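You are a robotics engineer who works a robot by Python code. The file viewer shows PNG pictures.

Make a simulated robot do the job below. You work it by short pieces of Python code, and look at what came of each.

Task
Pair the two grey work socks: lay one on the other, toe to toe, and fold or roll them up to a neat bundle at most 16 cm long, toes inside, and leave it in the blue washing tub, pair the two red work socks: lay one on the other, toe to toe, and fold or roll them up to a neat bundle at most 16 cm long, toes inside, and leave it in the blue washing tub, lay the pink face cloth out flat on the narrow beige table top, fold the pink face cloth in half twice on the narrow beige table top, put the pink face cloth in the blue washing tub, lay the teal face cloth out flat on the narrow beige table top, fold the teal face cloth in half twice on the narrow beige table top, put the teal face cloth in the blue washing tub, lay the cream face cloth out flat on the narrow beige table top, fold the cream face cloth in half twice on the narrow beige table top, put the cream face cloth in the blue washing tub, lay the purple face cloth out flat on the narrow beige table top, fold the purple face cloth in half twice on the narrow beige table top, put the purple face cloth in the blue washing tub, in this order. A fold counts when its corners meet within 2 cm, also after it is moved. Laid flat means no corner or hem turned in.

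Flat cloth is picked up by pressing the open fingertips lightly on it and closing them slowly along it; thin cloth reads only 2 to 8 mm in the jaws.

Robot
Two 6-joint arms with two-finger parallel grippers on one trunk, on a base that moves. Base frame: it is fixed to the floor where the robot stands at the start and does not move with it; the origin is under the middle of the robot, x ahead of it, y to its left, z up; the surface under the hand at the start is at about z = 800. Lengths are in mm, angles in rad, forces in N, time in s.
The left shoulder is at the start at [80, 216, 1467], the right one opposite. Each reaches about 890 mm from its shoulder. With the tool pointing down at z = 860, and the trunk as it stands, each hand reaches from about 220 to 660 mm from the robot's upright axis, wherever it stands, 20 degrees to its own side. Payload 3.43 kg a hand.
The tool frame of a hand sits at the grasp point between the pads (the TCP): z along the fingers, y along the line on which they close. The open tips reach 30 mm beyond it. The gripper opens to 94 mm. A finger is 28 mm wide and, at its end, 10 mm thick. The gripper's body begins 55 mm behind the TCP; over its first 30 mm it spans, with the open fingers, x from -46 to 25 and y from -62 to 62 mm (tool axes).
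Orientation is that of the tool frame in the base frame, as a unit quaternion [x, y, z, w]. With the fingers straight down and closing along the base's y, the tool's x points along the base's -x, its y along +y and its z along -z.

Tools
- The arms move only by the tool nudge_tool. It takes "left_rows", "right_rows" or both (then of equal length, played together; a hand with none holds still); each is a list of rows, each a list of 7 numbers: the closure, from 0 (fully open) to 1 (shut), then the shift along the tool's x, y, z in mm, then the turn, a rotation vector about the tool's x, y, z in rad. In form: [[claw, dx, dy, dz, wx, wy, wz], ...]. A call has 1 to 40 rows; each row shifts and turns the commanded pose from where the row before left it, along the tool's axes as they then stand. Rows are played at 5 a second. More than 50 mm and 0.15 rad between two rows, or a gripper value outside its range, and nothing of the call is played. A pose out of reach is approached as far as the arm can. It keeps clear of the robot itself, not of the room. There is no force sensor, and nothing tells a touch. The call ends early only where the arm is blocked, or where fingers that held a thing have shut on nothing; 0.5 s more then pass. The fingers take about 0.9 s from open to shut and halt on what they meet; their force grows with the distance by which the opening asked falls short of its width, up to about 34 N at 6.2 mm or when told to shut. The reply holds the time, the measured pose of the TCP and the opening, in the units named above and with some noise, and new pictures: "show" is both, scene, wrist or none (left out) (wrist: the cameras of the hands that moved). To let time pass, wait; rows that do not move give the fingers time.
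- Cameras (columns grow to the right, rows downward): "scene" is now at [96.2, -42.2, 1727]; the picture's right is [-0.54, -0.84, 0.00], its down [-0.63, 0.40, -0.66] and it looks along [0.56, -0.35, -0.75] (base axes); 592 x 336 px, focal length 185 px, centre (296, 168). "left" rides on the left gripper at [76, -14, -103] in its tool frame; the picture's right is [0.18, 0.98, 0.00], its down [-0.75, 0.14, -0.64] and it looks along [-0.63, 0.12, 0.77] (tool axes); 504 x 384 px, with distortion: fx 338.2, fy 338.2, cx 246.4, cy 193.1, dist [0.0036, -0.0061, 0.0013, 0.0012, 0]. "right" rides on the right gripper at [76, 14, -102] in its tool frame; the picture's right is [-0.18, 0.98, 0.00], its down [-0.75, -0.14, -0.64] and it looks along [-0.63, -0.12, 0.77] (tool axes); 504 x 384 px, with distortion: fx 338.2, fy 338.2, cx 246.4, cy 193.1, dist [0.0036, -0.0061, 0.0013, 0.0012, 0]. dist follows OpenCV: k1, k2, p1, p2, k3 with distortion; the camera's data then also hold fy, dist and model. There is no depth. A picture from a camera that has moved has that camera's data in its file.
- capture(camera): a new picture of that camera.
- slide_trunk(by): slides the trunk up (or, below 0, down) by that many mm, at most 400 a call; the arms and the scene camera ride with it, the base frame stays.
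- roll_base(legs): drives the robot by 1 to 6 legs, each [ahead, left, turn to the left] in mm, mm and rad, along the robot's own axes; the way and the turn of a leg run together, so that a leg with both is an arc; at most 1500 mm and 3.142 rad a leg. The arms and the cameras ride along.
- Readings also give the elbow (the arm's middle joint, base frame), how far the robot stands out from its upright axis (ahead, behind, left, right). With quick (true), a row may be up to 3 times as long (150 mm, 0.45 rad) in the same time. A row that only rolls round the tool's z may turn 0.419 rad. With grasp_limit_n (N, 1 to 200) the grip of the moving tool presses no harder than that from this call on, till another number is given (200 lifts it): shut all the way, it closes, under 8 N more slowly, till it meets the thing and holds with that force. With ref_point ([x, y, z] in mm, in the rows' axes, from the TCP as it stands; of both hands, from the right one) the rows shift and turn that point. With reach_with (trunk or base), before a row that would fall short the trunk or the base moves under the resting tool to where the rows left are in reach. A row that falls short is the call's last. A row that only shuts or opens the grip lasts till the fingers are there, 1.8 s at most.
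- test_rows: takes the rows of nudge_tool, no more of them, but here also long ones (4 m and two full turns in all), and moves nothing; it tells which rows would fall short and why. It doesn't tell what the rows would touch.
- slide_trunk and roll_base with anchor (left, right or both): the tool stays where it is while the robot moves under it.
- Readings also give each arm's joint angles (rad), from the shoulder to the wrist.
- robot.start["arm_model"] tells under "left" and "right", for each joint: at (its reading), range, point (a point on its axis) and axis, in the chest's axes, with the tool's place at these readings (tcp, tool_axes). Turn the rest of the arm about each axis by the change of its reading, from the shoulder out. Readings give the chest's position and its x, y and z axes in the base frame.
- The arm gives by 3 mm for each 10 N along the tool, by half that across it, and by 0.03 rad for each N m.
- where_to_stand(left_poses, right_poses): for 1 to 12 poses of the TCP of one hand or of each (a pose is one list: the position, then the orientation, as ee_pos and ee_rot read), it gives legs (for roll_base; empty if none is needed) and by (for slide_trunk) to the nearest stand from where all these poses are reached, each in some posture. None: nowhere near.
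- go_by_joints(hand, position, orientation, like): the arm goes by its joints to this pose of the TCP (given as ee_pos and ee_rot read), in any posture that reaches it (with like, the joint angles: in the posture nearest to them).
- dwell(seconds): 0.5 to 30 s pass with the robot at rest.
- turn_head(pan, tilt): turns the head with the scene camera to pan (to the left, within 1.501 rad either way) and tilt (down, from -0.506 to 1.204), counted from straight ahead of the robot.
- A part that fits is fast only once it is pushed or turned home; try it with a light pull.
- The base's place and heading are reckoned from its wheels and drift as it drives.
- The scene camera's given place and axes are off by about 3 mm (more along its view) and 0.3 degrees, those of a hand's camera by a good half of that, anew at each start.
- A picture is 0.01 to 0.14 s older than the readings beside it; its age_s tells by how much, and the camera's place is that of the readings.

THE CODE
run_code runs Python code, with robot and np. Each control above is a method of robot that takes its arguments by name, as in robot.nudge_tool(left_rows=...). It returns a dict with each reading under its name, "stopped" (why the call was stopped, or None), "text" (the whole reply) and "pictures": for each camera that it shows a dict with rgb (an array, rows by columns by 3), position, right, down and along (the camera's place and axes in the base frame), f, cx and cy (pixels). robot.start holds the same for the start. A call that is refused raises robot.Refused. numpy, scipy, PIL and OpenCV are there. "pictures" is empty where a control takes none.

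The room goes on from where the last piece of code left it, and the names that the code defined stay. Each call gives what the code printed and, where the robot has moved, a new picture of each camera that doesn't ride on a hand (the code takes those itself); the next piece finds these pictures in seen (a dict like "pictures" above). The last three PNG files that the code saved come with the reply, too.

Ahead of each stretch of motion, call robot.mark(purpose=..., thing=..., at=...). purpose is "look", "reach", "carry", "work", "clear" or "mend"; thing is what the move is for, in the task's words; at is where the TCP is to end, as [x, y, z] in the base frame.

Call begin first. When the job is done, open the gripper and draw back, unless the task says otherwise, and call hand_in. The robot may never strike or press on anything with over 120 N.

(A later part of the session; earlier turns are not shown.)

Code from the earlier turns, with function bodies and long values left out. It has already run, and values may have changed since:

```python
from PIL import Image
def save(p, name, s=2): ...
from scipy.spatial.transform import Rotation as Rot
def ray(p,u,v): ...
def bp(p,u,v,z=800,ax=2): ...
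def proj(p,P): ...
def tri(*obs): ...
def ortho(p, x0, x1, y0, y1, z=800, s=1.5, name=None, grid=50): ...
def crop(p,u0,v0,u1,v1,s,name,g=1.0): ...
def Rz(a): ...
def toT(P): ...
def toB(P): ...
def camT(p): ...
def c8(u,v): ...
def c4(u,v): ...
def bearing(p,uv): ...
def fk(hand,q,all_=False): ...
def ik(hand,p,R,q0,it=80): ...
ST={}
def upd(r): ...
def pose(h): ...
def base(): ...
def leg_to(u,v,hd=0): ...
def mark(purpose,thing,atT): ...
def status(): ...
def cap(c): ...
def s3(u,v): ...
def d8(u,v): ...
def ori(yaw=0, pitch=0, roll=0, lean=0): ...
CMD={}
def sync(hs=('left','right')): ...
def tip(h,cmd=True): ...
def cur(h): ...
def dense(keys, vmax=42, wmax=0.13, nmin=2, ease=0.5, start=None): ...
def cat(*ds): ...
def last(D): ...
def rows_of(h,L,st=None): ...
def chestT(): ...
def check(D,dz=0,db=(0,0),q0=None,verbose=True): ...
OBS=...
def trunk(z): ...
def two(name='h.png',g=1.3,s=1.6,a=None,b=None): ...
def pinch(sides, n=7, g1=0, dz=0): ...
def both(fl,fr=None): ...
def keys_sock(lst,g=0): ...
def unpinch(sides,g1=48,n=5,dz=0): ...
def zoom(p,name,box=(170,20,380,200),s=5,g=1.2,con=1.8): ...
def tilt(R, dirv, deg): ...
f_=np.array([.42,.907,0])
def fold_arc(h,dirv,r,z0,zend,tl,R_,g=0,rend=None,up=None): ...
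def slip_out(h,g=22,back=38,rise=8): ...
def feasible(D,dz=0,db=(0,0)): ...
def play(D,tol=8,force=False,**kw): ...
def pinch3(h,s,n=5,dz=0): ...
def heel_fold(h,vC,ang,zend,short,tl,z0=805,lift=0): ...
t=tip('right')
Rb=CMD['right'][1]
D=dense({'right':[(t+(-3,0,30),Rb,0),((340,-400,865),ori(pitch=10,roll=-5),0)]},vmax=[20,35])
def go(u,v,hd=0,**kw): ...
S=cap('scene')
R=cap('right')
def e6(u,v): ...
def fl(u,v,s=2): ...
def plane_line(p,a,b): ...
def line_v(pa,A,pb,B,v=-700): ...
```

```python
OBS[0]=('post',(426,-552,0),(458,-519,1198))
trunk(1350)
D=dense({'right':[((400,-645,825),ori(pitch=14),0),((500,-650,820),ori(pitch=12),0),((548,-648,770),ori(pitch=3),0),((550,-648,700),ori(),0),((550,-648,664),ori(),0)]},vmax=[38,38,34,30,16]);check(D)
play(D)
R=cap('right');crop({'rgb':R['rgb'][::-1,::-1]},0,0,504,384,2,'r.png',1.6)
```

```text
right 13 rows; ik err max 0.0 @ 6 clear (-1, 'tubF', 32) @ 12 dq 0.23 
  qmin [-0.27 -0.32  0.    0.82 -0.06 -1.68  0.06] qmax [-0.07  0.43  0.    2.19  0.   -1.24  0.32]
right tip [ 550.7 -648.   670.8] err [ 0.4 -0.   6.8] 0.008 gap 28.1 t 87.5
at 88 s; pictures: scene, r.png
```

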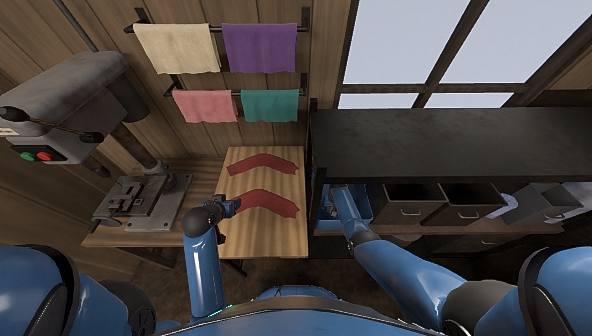

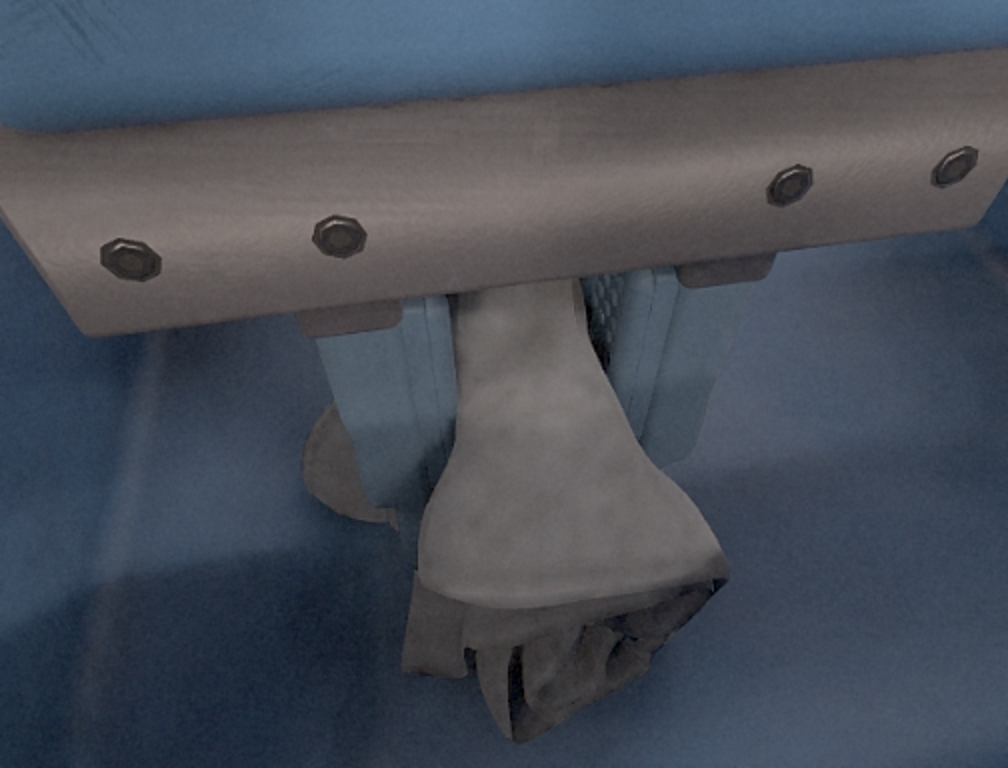

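```python
mark('clear','grey work socks',(520,-650,830))
t=tip('right')+[0,0,8]
D={'right':[(t,ori(),28),(t+[0,0,1],ori(),45),(t+[0,0,2],ori(),62),(t+[0,0,3],ori(),80),(t+[0,0,5],ori(),80)]}
D=cat(D,dense({'right':[((545,-652,735),ori(),80),((520,-655,790),ori(pitch=0),80)]},start=last(D)))
check(D);play(D,grasp_limit_n=200)
R=cap('right');crop({'rgb':R['rgb'][::-1,::-1]},0,0,504,384,2,'r.png',1.8);ortho(R,460,700,-800,-560,670,3.5,'o.png')
```

```text
right 9 rows; ik err max 0.0 @ 7 clear (6, 'tubF', 32) @ 0 dq 0.2 
  qmin [-0.06  0.25  0.    0.85  0.   -1.74  0.05] qmax [-0.05  0.42  0.    1.49  0.   -1.27  0.06]
right tip [ 519.  -654.5  789.4] err [-1.   0.4 -0.6] 0.002 gap 80.3 t 90.6
at 91 s; pictures: scene, r.png, o.png
```

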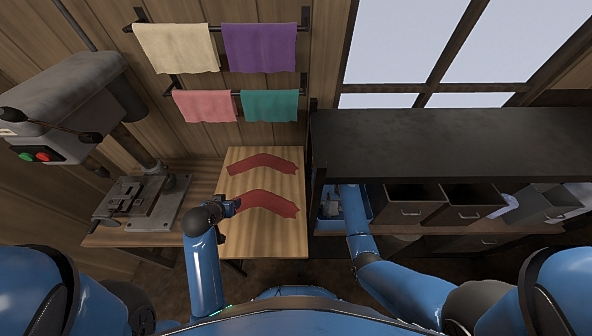

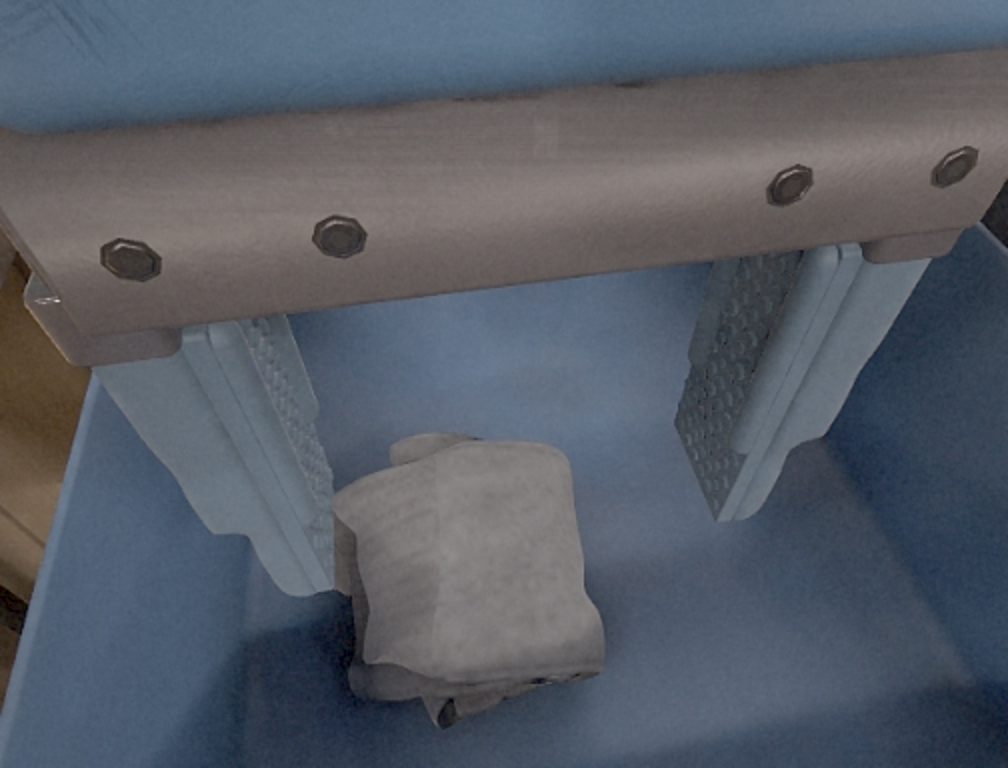

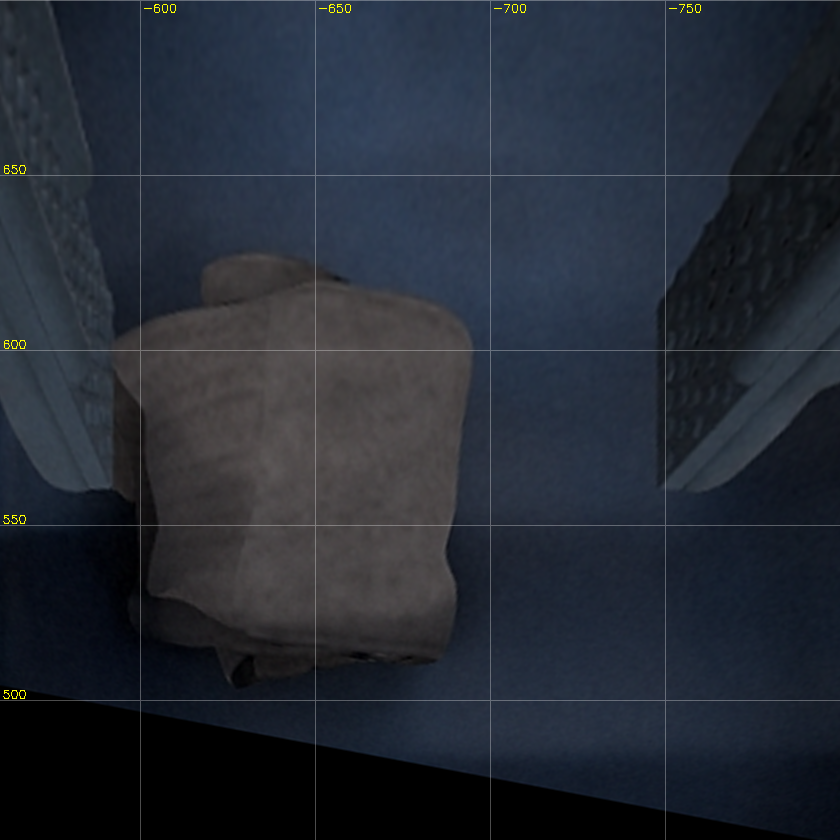

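```python
mark('reach','red work socks',(745,-410,830))
D=dense({'right':[((480,-655,818),ori(pitch=6),70),((370,-640,850),ori(pitch=14),55),((335,-560,890),ori(pitch=18,roll=-10),44)]},vmax=42);check(D);play(D)
go(50,-250)
S=cap('scene');R=cap('right');L=cap('left');ortho(S,260,930,-560,-20,802,1.6,'o.png');status()
```

```text
right 8 rows; ik err max 0.0 @ 6 clear (18, 'topshelf', 17) @ 2 dq 0.26 
  qmin [-0.57 -0.35  0.    1.62 -0.17 -1.8   0.06] qmax [-0.06  0.18  0.    2.39 -0.   -1.71  0.68]
right tip [ 334.7 -560.   890.2] err [-0.2  0.   0.3] 0.005 gap 43.2 t 92.9
base (array([  43.86988338, -258.67478295]), -0.0040000000000000036) t 95.2
t 95.2 base [  44. -259.] -0.004 chest z 1350.4
left [464.4  -7.4 997.5] z [ 0.64 -0.   -0.77] y [-0.01  1.   -0.01] gap 56.2 q [0.168, -0.276, 0.0, 2.499, 0.108, -1.532, -0.124] elb [ 61. -53. 992.]
right [ 369.4 -354.5  918.3] z [ 0.3  -0.   -0.95] y [0.16 0.99 0.05] gap 43.2 q [-0.576, -0.318, 0.0, 2.386, -0.171, -1.801, 0.684] elb [  57. -516.  995.]
at 95 s; pictures: scene, o.png
```

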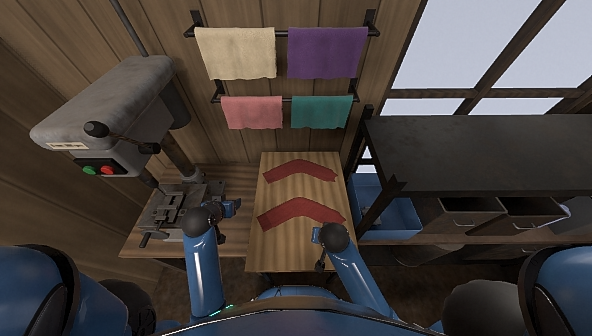

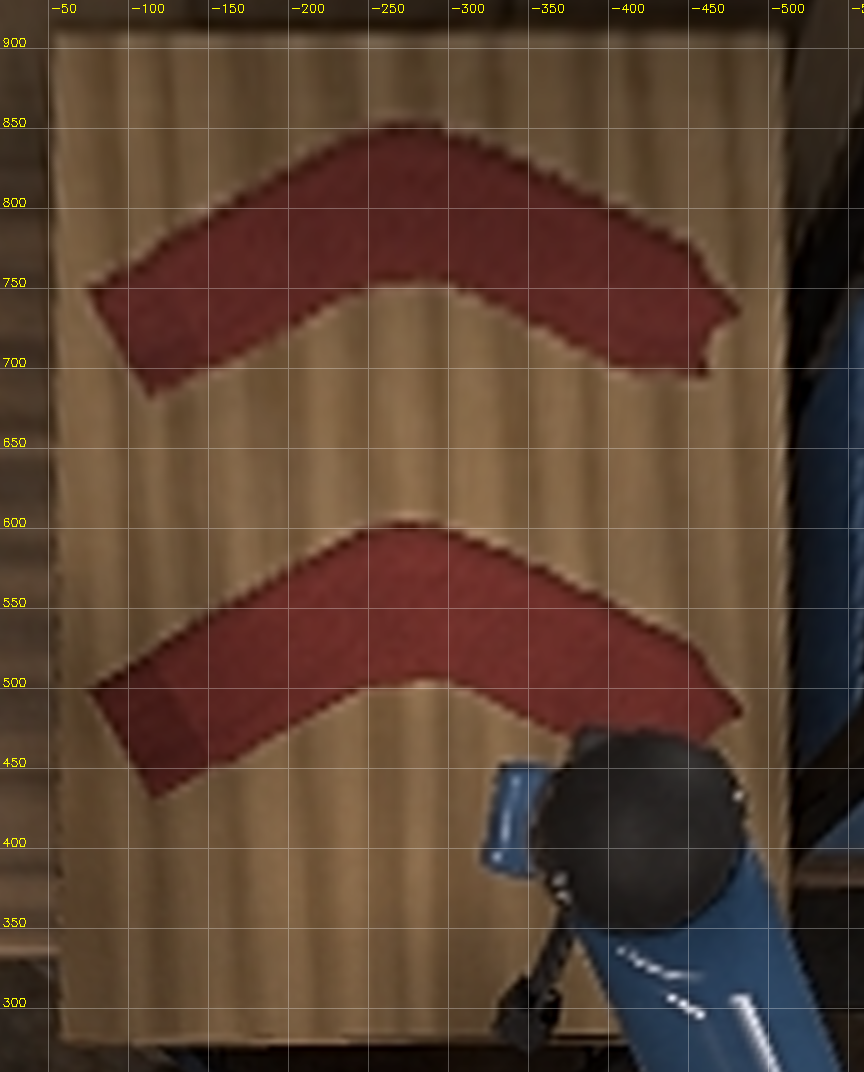

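```python
RL=ori(yaw=29,pitch=11);RR=ori(yaw=-25,pitch=11)
cl=np.array([739,-134,803.]);cr=np.array([746,-413,803.])
D=dense({'left':[((600,-90,950),ori(yaw=18,pitch=22),48),(cl+(-25,0,65),RL,44)],'right':[((560,-385,900),ori(yaw=-18,pitch=15),44),(cr+(-25,0,65),RR,44)]},vmax=45);check(D);play(D)
L=cap('left');R=cap('right')
a=ortho(L,660,860,-260,-20,802,2.5);b=ortho(R,660,860,-540,-300,802,2.5);Image.fromarray(np.hstack([a,b])).save('o.png')
```

```text
left 9 rows; ik err max 0.0 @ 7 clear (87, 'knob', 17) @ 0 dq 0.25 
  qmin [-0.21 -0.21  0.    1.12 -0.19 -1.87 -0.02] qmax [ 0.08  0.63  0.    2.46  0.02 -1.6   0.7 ]
right 9 rows; ik err max 0.0 @ 7 clear (42, 'post', 9) @ 8 dq 0.24 
  qmin [-0.52 -0.25  0.    1.11 -0.17 -1.89  0.53] qmax [-0.14  0.63  0.    2.35 -0.1  -1.58  0.64]
left tip [ 713.7 -135.   867.9] err [-0.3 -1.  -0.1] 0.003 gap 44.3 t 98.2
right tip [ 720.8 -414.1  868.3] err [-0.2 -1.2  0.4] 0.003 gap 43.2 t 98.2
at 98 s; pictures: scene, o.png
```

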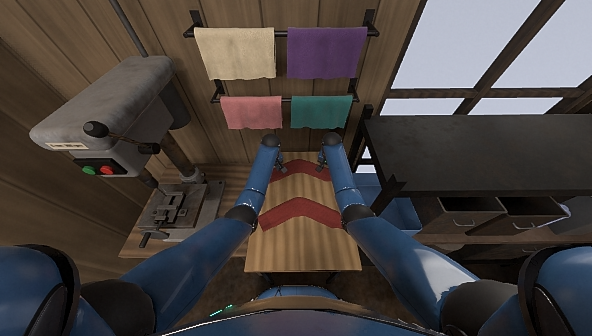

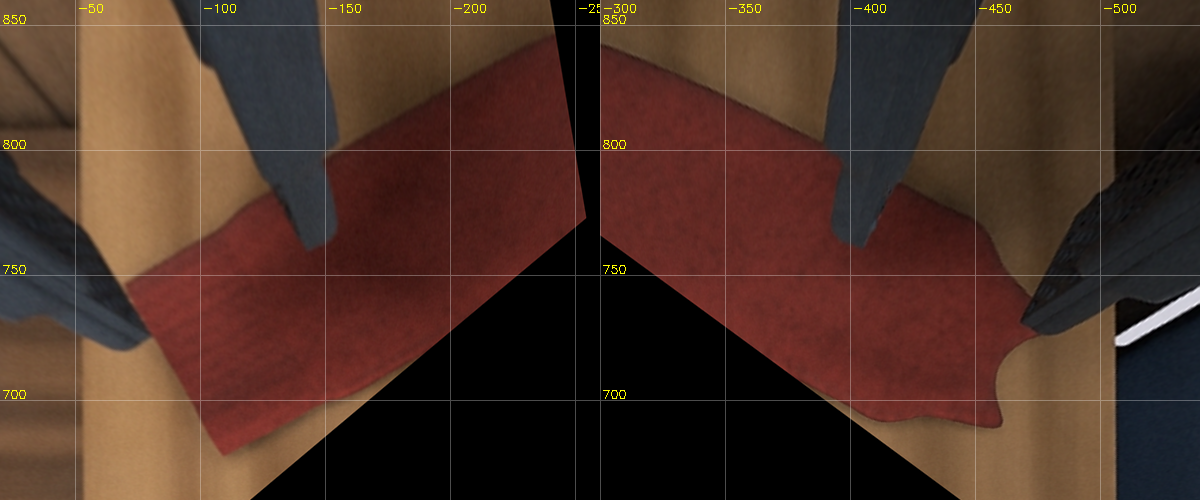

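```python
cl=np.array([740,-130,803.8]);cr=np.array([744,-412,803.8])
D=dense({'left':[(cl+(-2,0,16),RL,44),(cl,RL,44)],'right':[(cr+(-2,0,16),RR,44),(cr,RR,44)]},vmax=[35,12]);play(D)
play(pinch({'left':-1,'right':1},n=6,dz=.5))
L=cap('left');R=cap('right');two('h0.png')
assert 2<ST['left_finger_gap']<7 and 2<ST['right_finger_gap']<7
gl=tip('left');gr=tip('right');off=np.array([-251,-1,0])
mark('carry','red work socks',gr+off+[0,0,30])
def ks(lst): return {'left':[(gl+np.array(dp),ori(pitch=pt)@RL,0) if False else (gl+np.array(dp),Rot.from_euler('y',-pt,degrees=True).as_matrix()@RL,0) for dp,pt in lst],'right':[(gr+np.array(dp),Rot.from_euler('y',-pt,degrees=True).as_matrix()@RR,0) for dp,pt in lst]}
D=dense(ks([((8,0,45),3),((-15,0,90),7),((-120,0,98),10),((-215,-1,78),12)]),vmax=34);check(D);play(D)
L=cap('left');R=cap('right');S=cap('scene');two();crop(S,236,130,376,290,6,'c.png',1.4)
```

```text
left tip [ 739.7 -130.5  805.1] err [-0.4 -0.5  1.3] 0.003 gap 44.3 t 99.5
right tip [ 743.7 -412.7  805. ] err [-0.3 -0.7  1.3] 0.003 gap 43.2 t 99.5
left tip [ 748.9 -147.8  805.3] err [-0.5 -0.8  1. ] 0.001 gap 5.8 t 101.4
right tip [ 751.7 -394.3  805.4] err [-0.5 -0.1  1.2] 0.004 gap 4.0 t 101.4
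left 10 rows; ik err max 0.0 @ 2 clear (97, 'table', 30) @ 0 dq 0.29 
  qmin [-0.37  0.03  0.    0.59 -0.22 -1.74  0.72] qmax [-0.21  0.83  0.    2.01 -0.14 -1.26  0.82]
right 10 rows; ik err max 0.0 @ 2 clear (39, 'post', 7) @ 0 dq 0.28 
  qmin [-0.29  0.01  0.    0.63 -0.19 -1.72  0.61] qmax [-0.17  0.81  0.    2.03 -0.12 -1.27  0.68]
left tip [ 533.7 -148.7  882.9] err [-0.7 -0.6  0.6] 0.005 gap 5.8 t 103.8
right tip [ 536.8 -395.7  882.9] err [-0.4 -0.3  0.6] 0.004 gap 4.0 t 103.8
at 104 s; pictures: scene, h0.png, h.png, c.png
```

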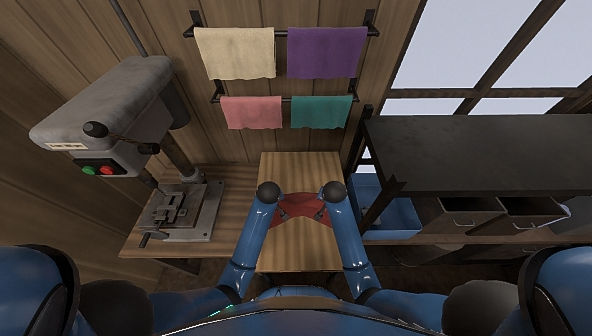

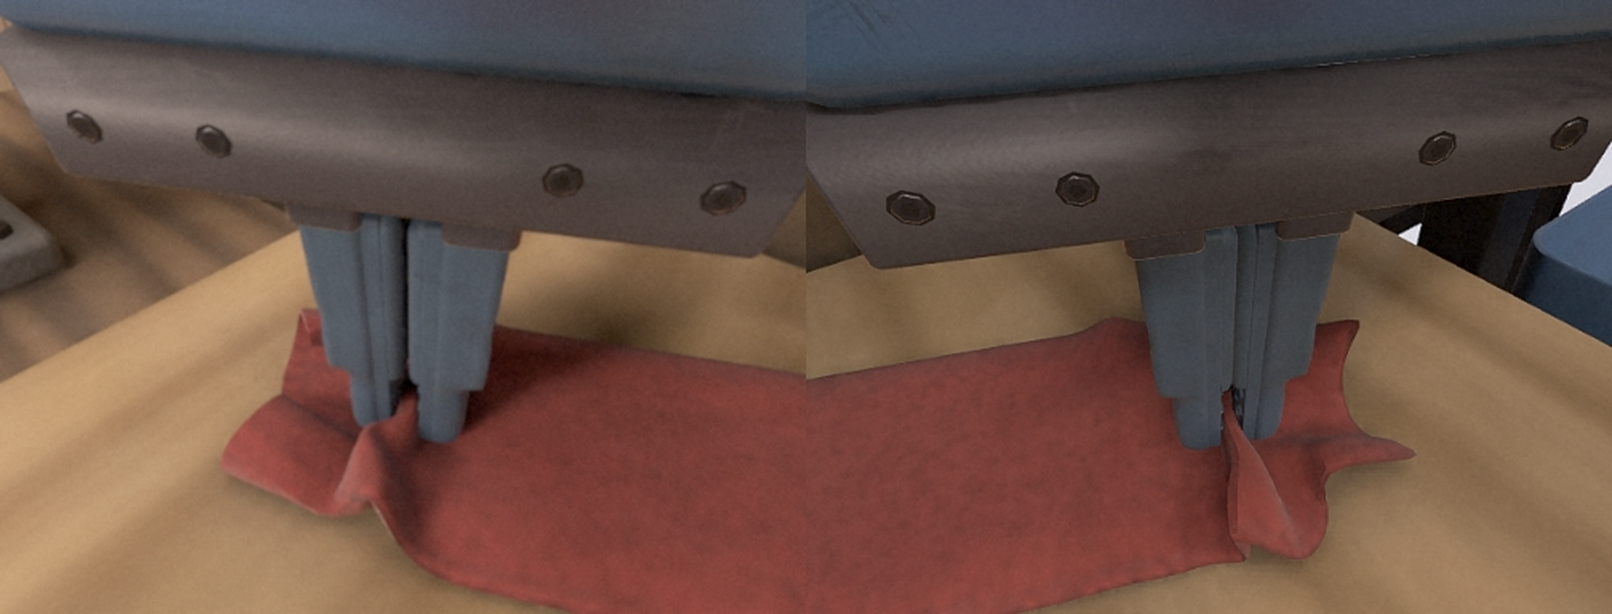

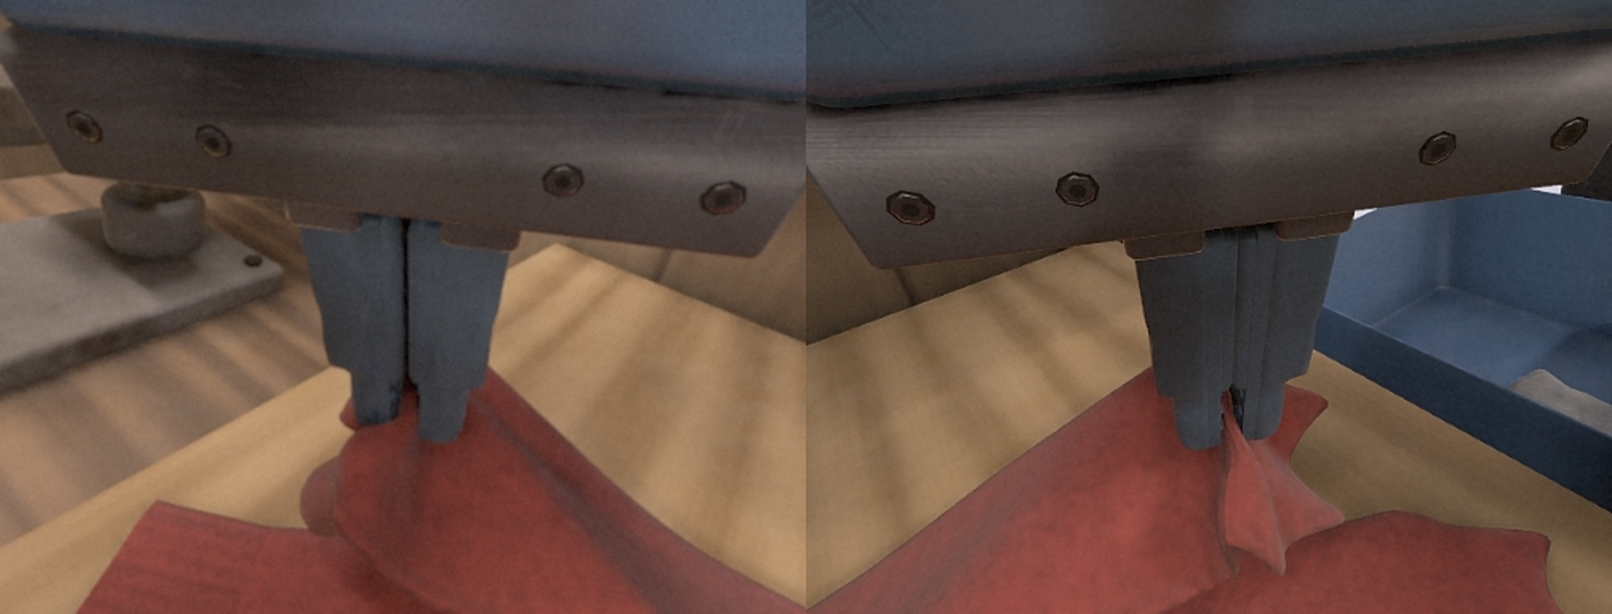

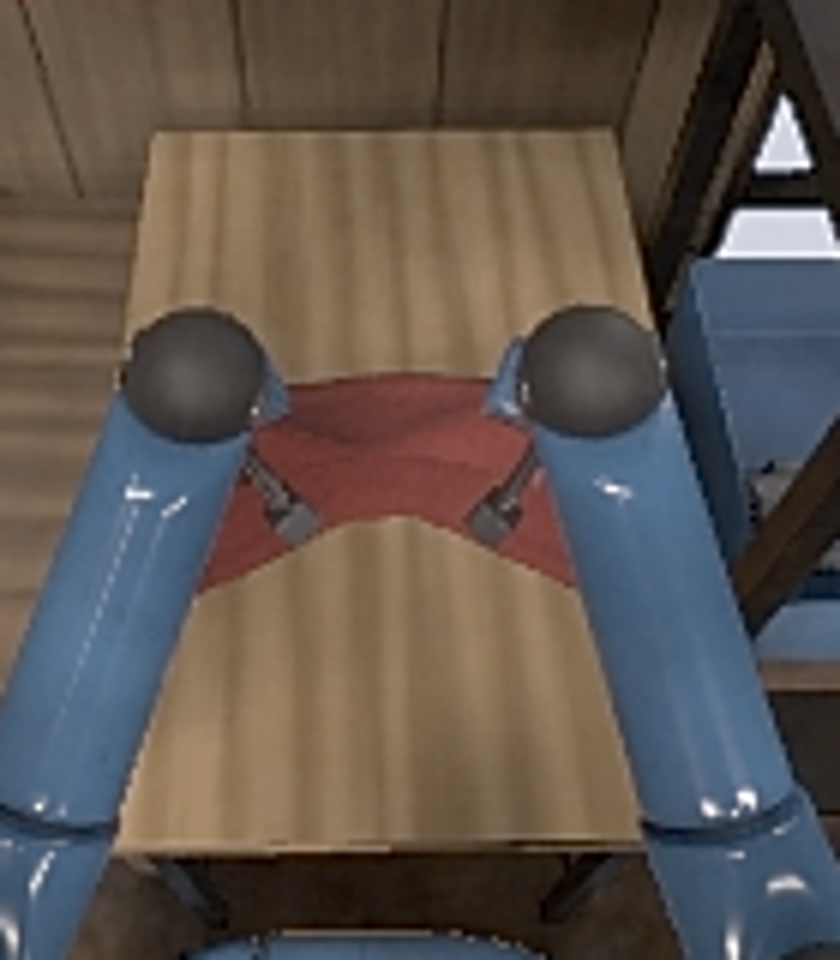

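```python
el=np.array([.485,-.875,0]);er=f_.copy()
Ry=lambda p: Rot.from_euler('y',-p,degrees=True).as_matrix()
RLv=ori(yaw=29,pitch=5);RRv=ori(yaw=-25,pitch=5)
K={'left':[(gl+(-238,1,58),Ry(6)@RL,0),(gl+off+(3,2,34),RL,0),(gl+off+(0,0,18)+9*el*[0,1,1],RLv,0),(gl+off+(0,0,6)+18*el*[.3,1,1],RLv,0),(gl+off+(0,0,4.5),RLv,0),(gl+off+(0,0,1.5),RLv,0)],
   'right':[(gr+(-238,-2,58),Ry(6)@RR,0),(gr+off+(3,-2,34),RR,0),(gr+off+(0,0,18)+3*er*[0,1,1],RRv,0),(gr+off+(0,0,6)+7*er*[.3,1,1],RRv,0),(gr+off+(0,0,4.5),RRv,0),(gr+off+(0,0,1.5),RRv,0)]}
D=dense(K,vmax=[26,20,12,10,12,8]);check(D);play(D)
L=cap('left');R=cap('right');two()
```

```text
left 9 rows; ik err max 0.0 @ 6 clear (86, 'table', 26) @ 8 dq 0.06 
  qmin [-0.37  0.02  0.    1.77 -0.21 -1.83  0.8 ] qmax [-0.31  0.08  0.    2.   -0.07 -1.74  0.83]
right 9 rows; ik err max 0.0 @ 7 clear (66, 'post', 21) @ 1 dq 0.06 
  qmin [-0.29  0.    0.    1.79 -0.18 -1.82  0.66] qmax [-0.24  0.06  0.    2.03 -0.06 -1.72  0.68]
left tip [ 498.  -149.9  808. ] err [-0.5 -1.7  2.2] 0.005 gap 6.1 t 106.4
right tip [ 500.5 -395.5  807. ] err [-0.9 -0.3  1.2] 0.006 gap 4.0 t 106.4
at 106 s; pictures: scene, h.png
```

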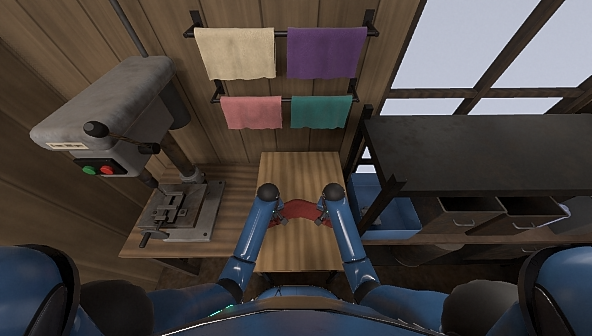

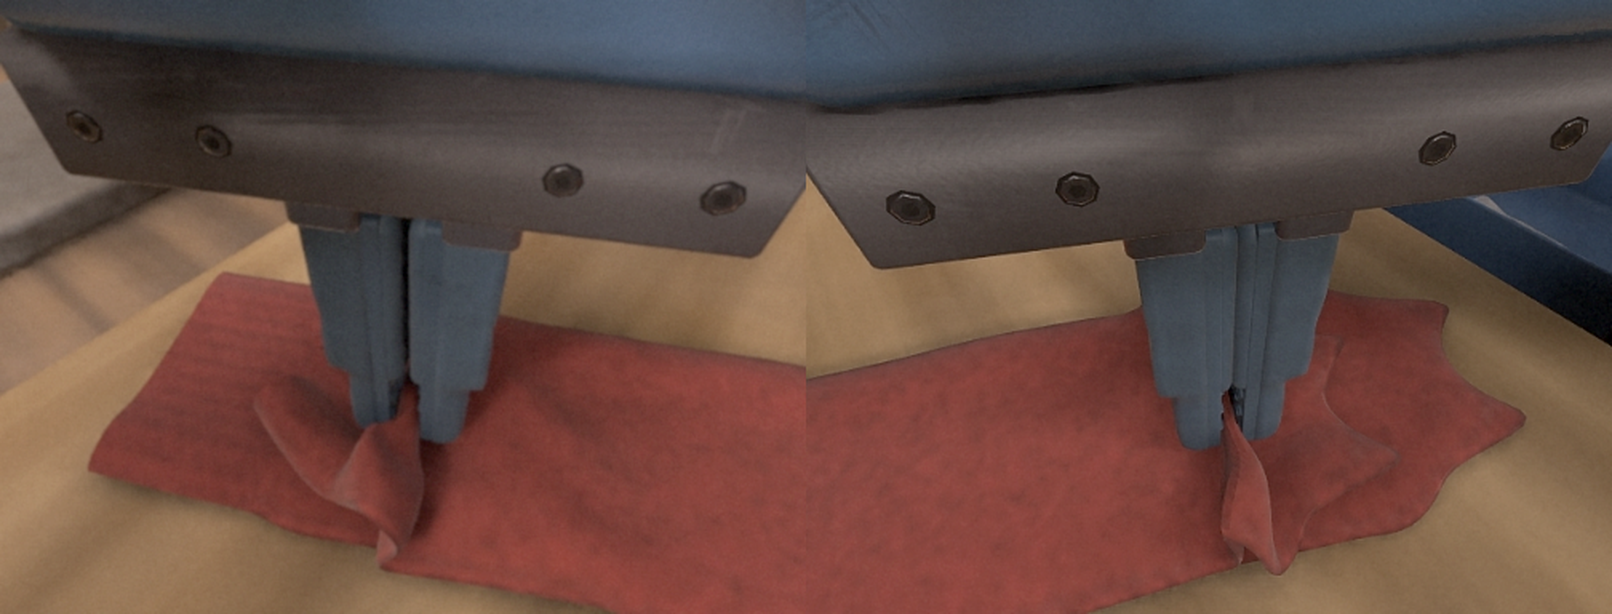

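```python
mark('clear','red work socks',tip('right')+[0,0,30])
Rt=RLv@Rot.from_rotvec([np.radians(1.5),0,0]).as_matrix()
tl_,tr_=tip('left'),tip('right');gs=(12,20,29,38,47,50)
D={'left':[(tl_-el*(g-5)/2+[0,0,.2],Rt,g) for g in gs],'right':[(tr_-er*(min(g,46)-5)/2+[0,0,.2+.01*g],RRv,min(g,46)) for g in gs]}
play(D);L=cap('left');R=cap('right');two(g=1.5)
```

```text
left tip [ 487.3 -129.7  806.7] err [-0.1 -1.3  0.7] 0.004 gap 50.4 t 108.4
right tip [ 492.  -414.2  806.5] err [-0.7 -0.3  0. ] 0.005 gap 45.4 t 108.4
at 108 s; pictures: scene, h.png
```

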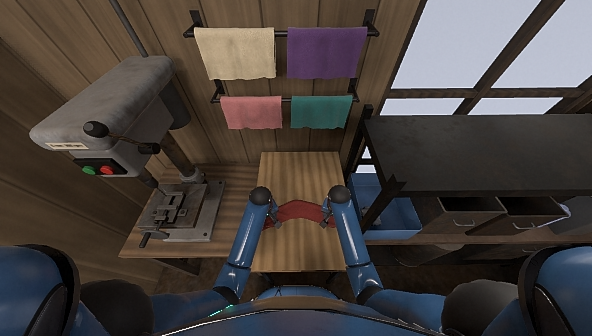

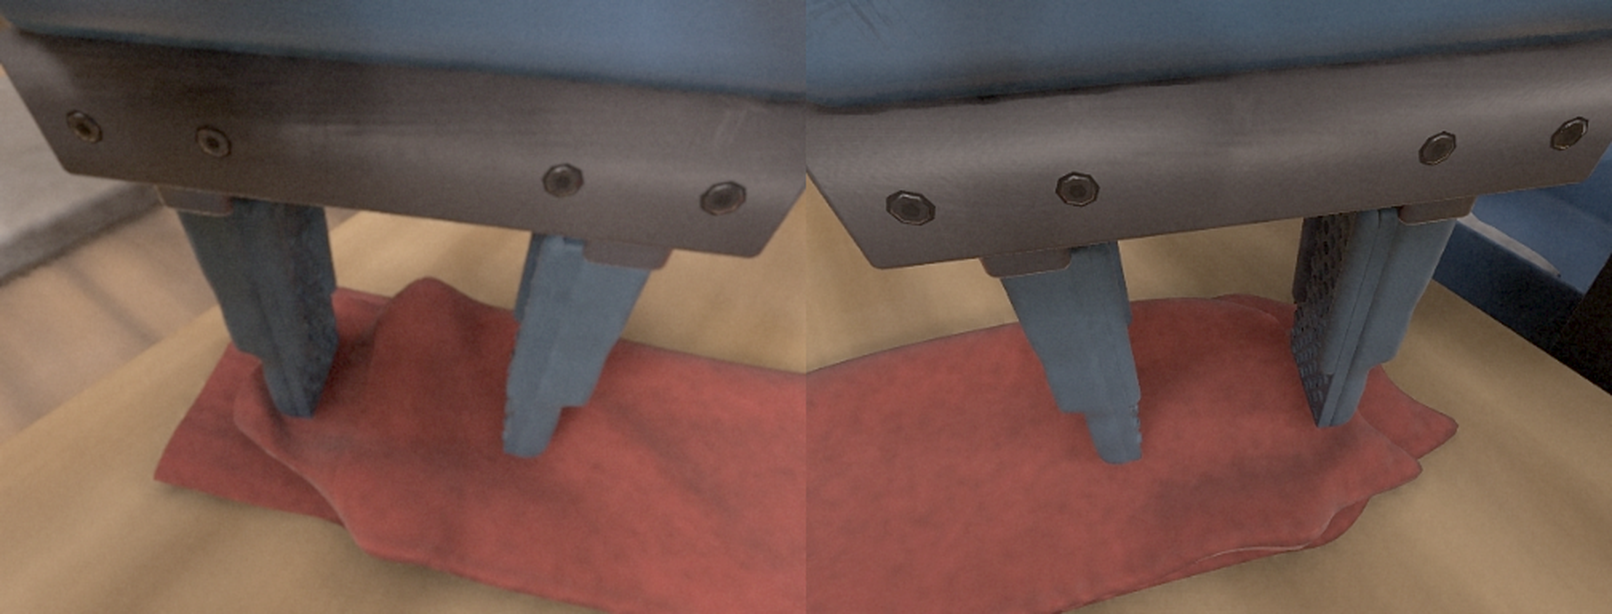

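```python
trunk(1400);R=cap('right');L=cap('left');S=cap('scene')
a=ortho(L,400,620,-280,-30,804,2.5);b=ortho(R,400,620,-520,-280,804,2.5);Image.fromarray(np.hstack([a,b])).save('o.png')
ortho(S,380,680,-530,-30,803,2,'o2.png');status()
```

```text
t 109.6 base [  44. -259.] -0.004 chest z 1400.0
left [ 484.1 -130.   884.9] z [ 0.09  0.02 -1.  ] y [-0.48  0.88 -0.03] gap 50.4 q [-0.258, 0.005, 0.0, 1.843, -0.04, -1.77, 0.754] elb [ 162.  -53. 1038.]
right [ 489.8 -413.4  885.3] z [ 0.08 -0.04 -1.  ] y [0.43 0.9  0.  ] gap 45.4 q [-0.195, 0.01, 0.0, 1.838, -0.054, -1.775, 0.621] elb [ 163. -467. 1038.]
at 110 s; pictures: scene, o.png, o2.png
```

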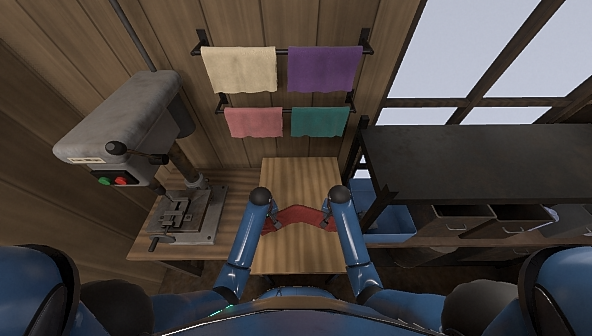

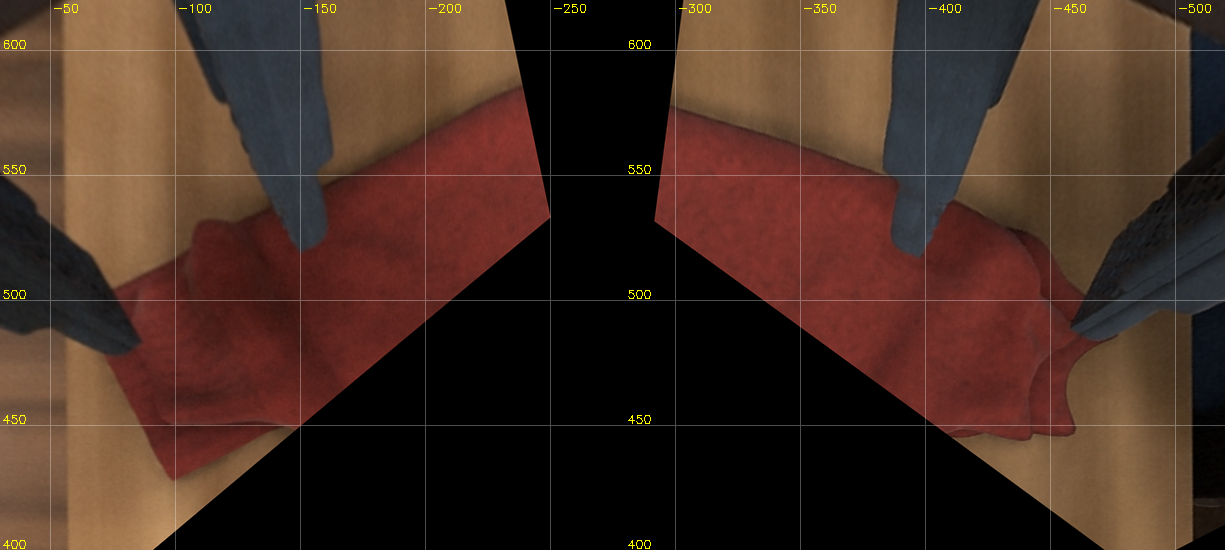

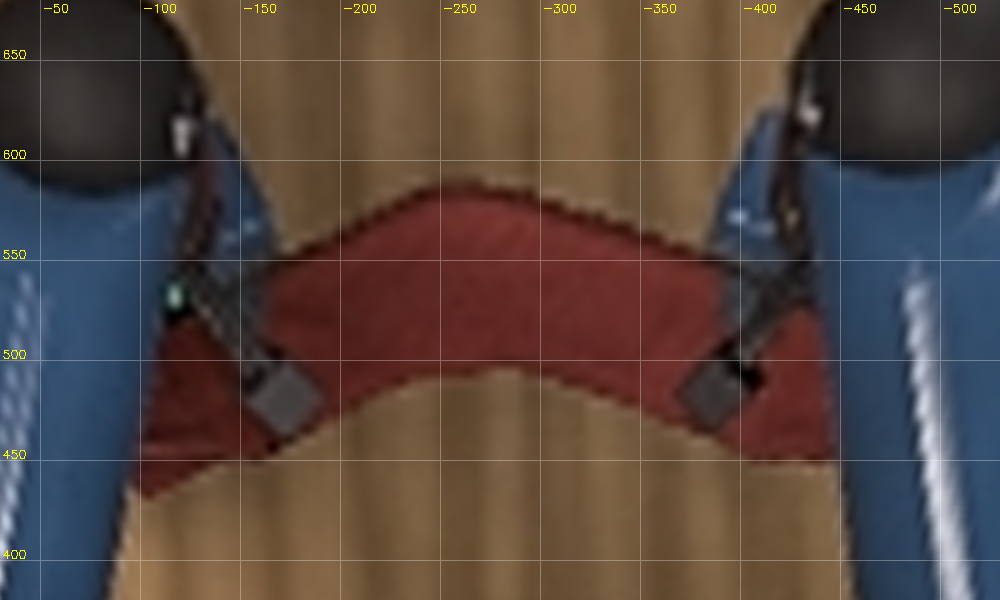

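```python
f2=np.array([.36,.933,0]);RR=ori(roll=-21);c1=np.array([490,-415,803.5])
mark('reach','red work socks',c1+[0,0,30])
PARKL=(np.array([480,-5,1020.]),ori(pitch=40),50)
D=dense({'left':[((485,-80,940),ori(pitch=18,roll=18),50),PARKL],'right':[(c1+(0,0,22),RR,44),(c1,RR,44)]},vmax=40);play(D)
play(pinch({'right':1},n=6,dz=.5));Ra=cap('right')
assert 5.5<ST['right_finger_gap']<11
t0=tip('right');C=t0+50*f2;C[2]=805
def pt(a,r,z): return C-f2*r*np.cos(np.radians(a))+[0,0,z]
K=[(pt(35,48,28),ori(roll=-21,pitch=2),0),(pt(70,48,46),ori(roll=-21,pitch=5),0),(pt(100,48,49),tilt(ori(roll=-21,pitch=7),-f2,5),0),(pt(135,48,38),tilt(ori(roll=-21,pitch=8),-f2,16),0),(pt(180,48,15),tilt(ori(roll=-21,pitch=8),-f2,28),0)]
D=dense({'right':K},vmax=22);check(D)
mark('work','red work socks',K[-1][0]+[0,0,26]);play(D);R=cap('right');two(a=Ra,b=R,g=1.5)
```

```text
left tip [ 479.2   -4.6 1021.5] err [-0.9  0.4  1.4] 0.005 gap 50.4 t 111.7
right tip [ 490.4 -414.2  804.8] err [0.5 0.8 1.3] 0.007 gap 40.7 t 111.7
right tip [ 497.3 -395.8  805. ] err [0.3 1.1 1. ] 0.004 gap 7.2 t 113.4
right 9 rows; ik err max 0.0 @ 7 clear (61, 'post', 14) @ 0 dq 0.19 
  qmin [-0.58  0.07  0.    1.09 -0.37 -1.8   0.57] qmax [-0.21  0.42  0.    1.74 -0.   -1.7   0.88]
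right tip [ 531.7 -305.3  820.3] err [-0.5  0.   0.3] 0.002 gap 6.8 t 115.7
at 116 s; pictures: scene, h.png
```

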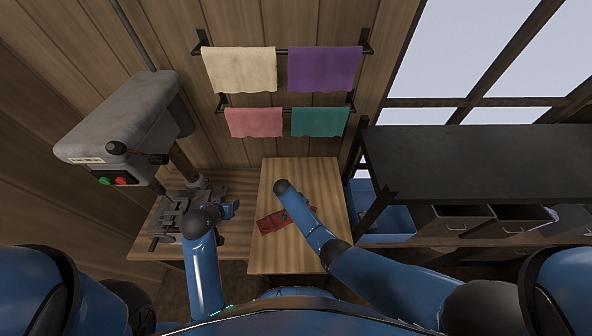

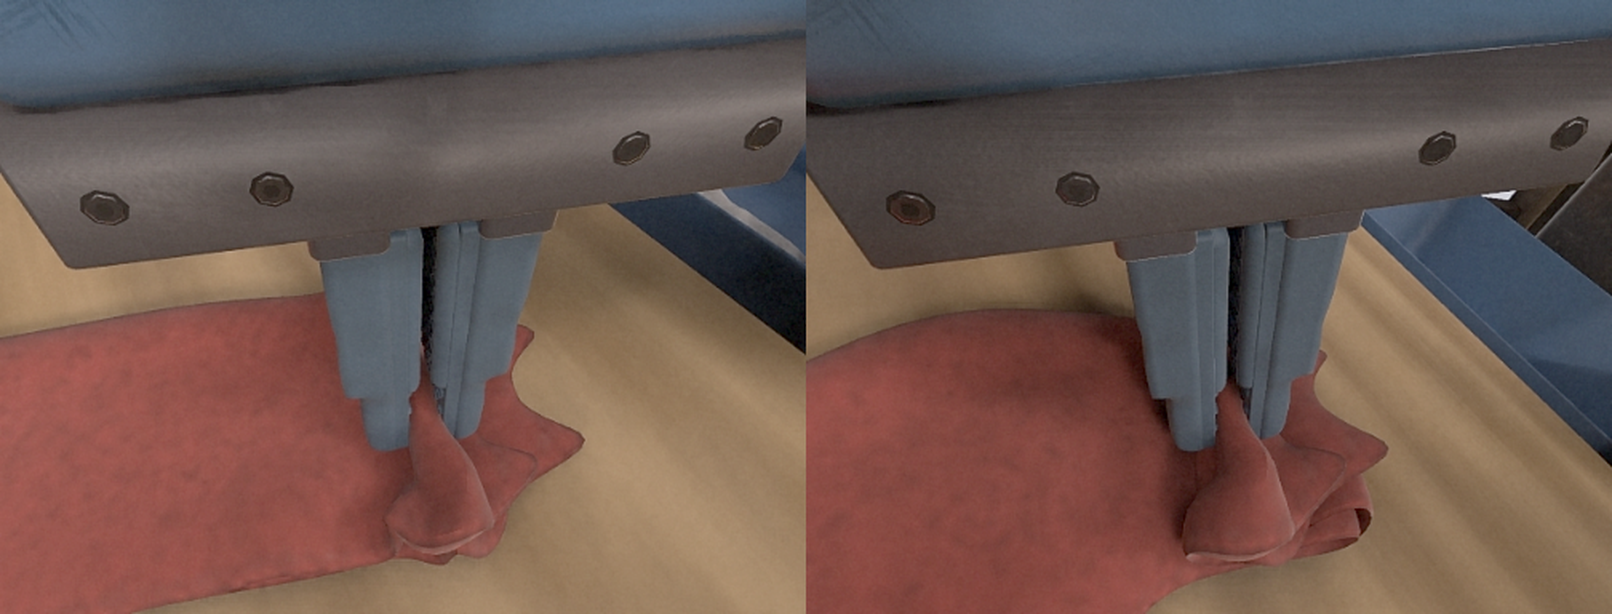

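```python
t,Rr,_=cur('right');y=Rr[:,1]*np.sign(Rr[2,1])
mark('reach','red work socks',(500,-175,835))
D={'right':[(t+7*f2,Rr,0),(t+7*f2+y*6,Rr,20),(t+7*f2+y*6+[0,0,.5],Rr,20),(t+15*f2+y*6+[0,0,5],Rr,20),(t+27*f2+y*6+[0,0,14],Rr,20)]}
D=cat(D,dense({'right':[((520,-250,870),ori(roll=0,pitch=3),36),((490,-205,885),ori(roll=20,pitch=0),44)]},start=last(D)))
check(D);play(D);R=cap('right');S=cap('scene');save(R['rgb'][::-1,::-1],'r.png')
Image.fromarray(np.hstack([ortho(S,400,650,-420,-50,806,2.2),ortho(R,400,650,-420,-50,812,2.2)])).save('o.png')
```

```text
right 14 rows; ik err max 0.0 @ 6 clear (65, 'table', 30) @ 0 dq 0.16 
  qmin [-0.63  0.26  0.    1.06 -0.37 -1.86  0.28] qmax [-0.52  0.48  0.    1.58  0.   -1.78  0.9 ]
right tip [ 489.2 -205.2  885.5] err [-0.7 -0.1  0.5] 0.005 gap 42.8 t 118.9
at 119 s; pictures: scene, r.png, o.png
```

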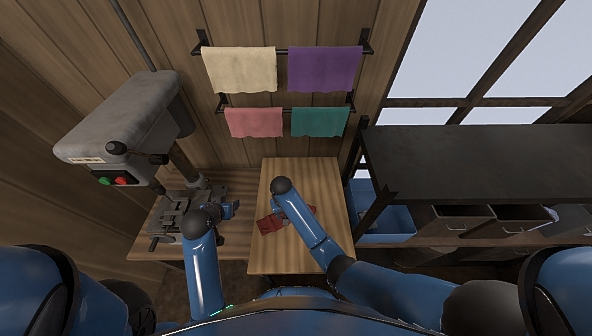

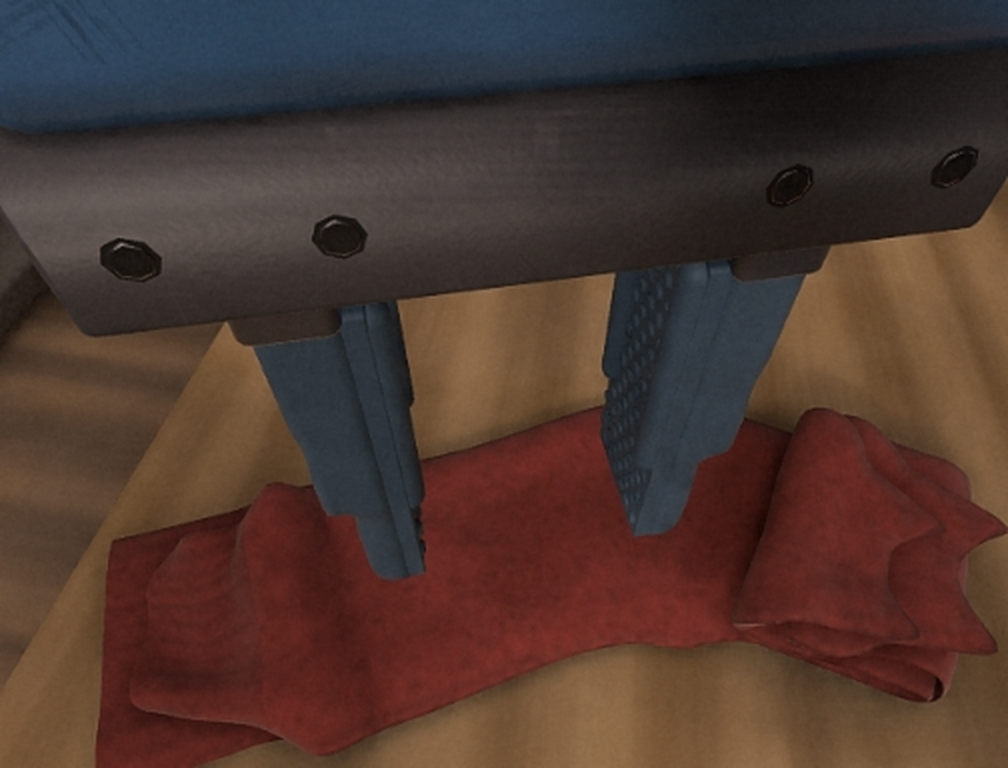

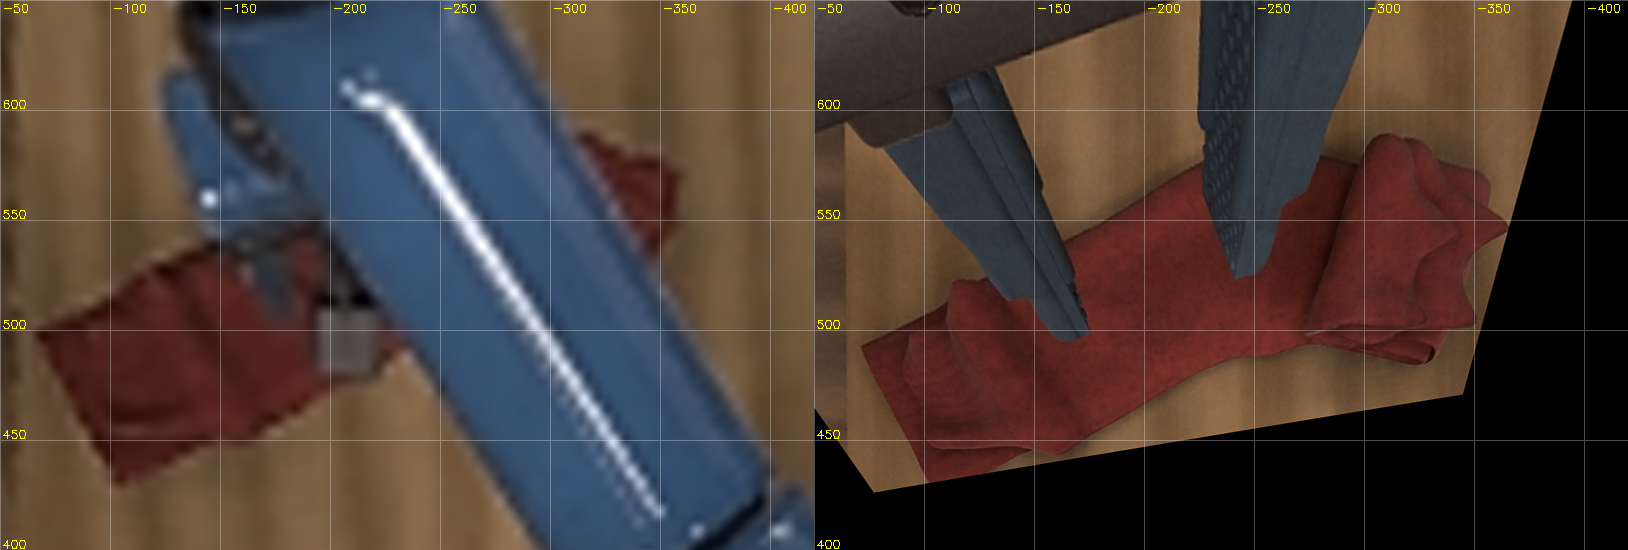

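```python
c3=np.array([495,-165,803.5]);RL2=ori(roll=24)
D=dense({'right':[(c3+(0,-5,25),RL2,44),(c3,RL2,44)]},vmax=[35,14]);play(D)
play(pinch({'right':-1},n=6,dz=.5));Ra=cap('right')
assert 5.5<ST['right_finger_gap']<11
def heel_fold2(h,H,rot,ang,zend,short,tl):
    Q=Rz(np.radians(rot));H=np.array(H,float);t,_,_=cur(h);loc=Q.T@(t-H);r=abs(loc[1]);s=-np.sign(loc[1]);K=[];ph=np.radians(ang-rot)
    for a,fr in ((30,0),(60,.05),(90,.2),(120,.55),(150,.9),(180,1)):
        A=np.radians(a);k=max(0,a-90)/90;rr=r-short*k
        p=np.array([loc[0],-s*rr*np.cos(A),rr*np.sin(A)+(zend-H[2])*k])
        rd=np.array([np.cos(ph),np.sin(ph)*np.cos(A),abs(np.sin(ph))*np.sin(A)]);x=-rd
        z=np.array([0,0,-1.]);z-=x*(z@x);z/=np.linalg.norm(z);Rk=np.c_[x,np.cross(z,x),z]
        K.append((H+Q@p,Q@Rot.from_rotvec(rd*np.radians(-s*tl*fr)).as_matrix()@Rk,0))
    return K
K=heel_fold2('right',(538,-266,805),4.8,24,830,8,38);print(K[-1][0])
D=dense({'right':K},vmax=30);check(D)
mark('work','red work socks',K[-1][0]+[0,0,24])
```

```text
right tip [ 494.8 -164.9  805.7] err [ 0.  -0.1  2.2] 0.009 gap 42.8 t 120.4
right tip [ 502.9 -182.6  805.3] err [-0.   0.1  1.3] 0.005 gap 4.3 t 121.9
Traceback (most recent call last):
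  File "code45", line 5, in <module>
    assert 5.5<ST['right_finger_gap']<11
           ^^^^^^^^^^^^^^^^^^^^^^^^^^^^^
AssertionError
at 122 s; pictures: scene
```

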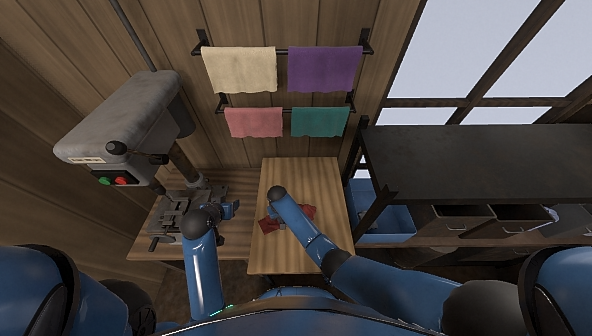

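```python
Ra=cap('right');crop({'rgb':Ra['rgb'][::-1,::-1]},0,130,504,384,3,'r.png',1.5)
```

```text
at 122 s; pictures: r.png
```

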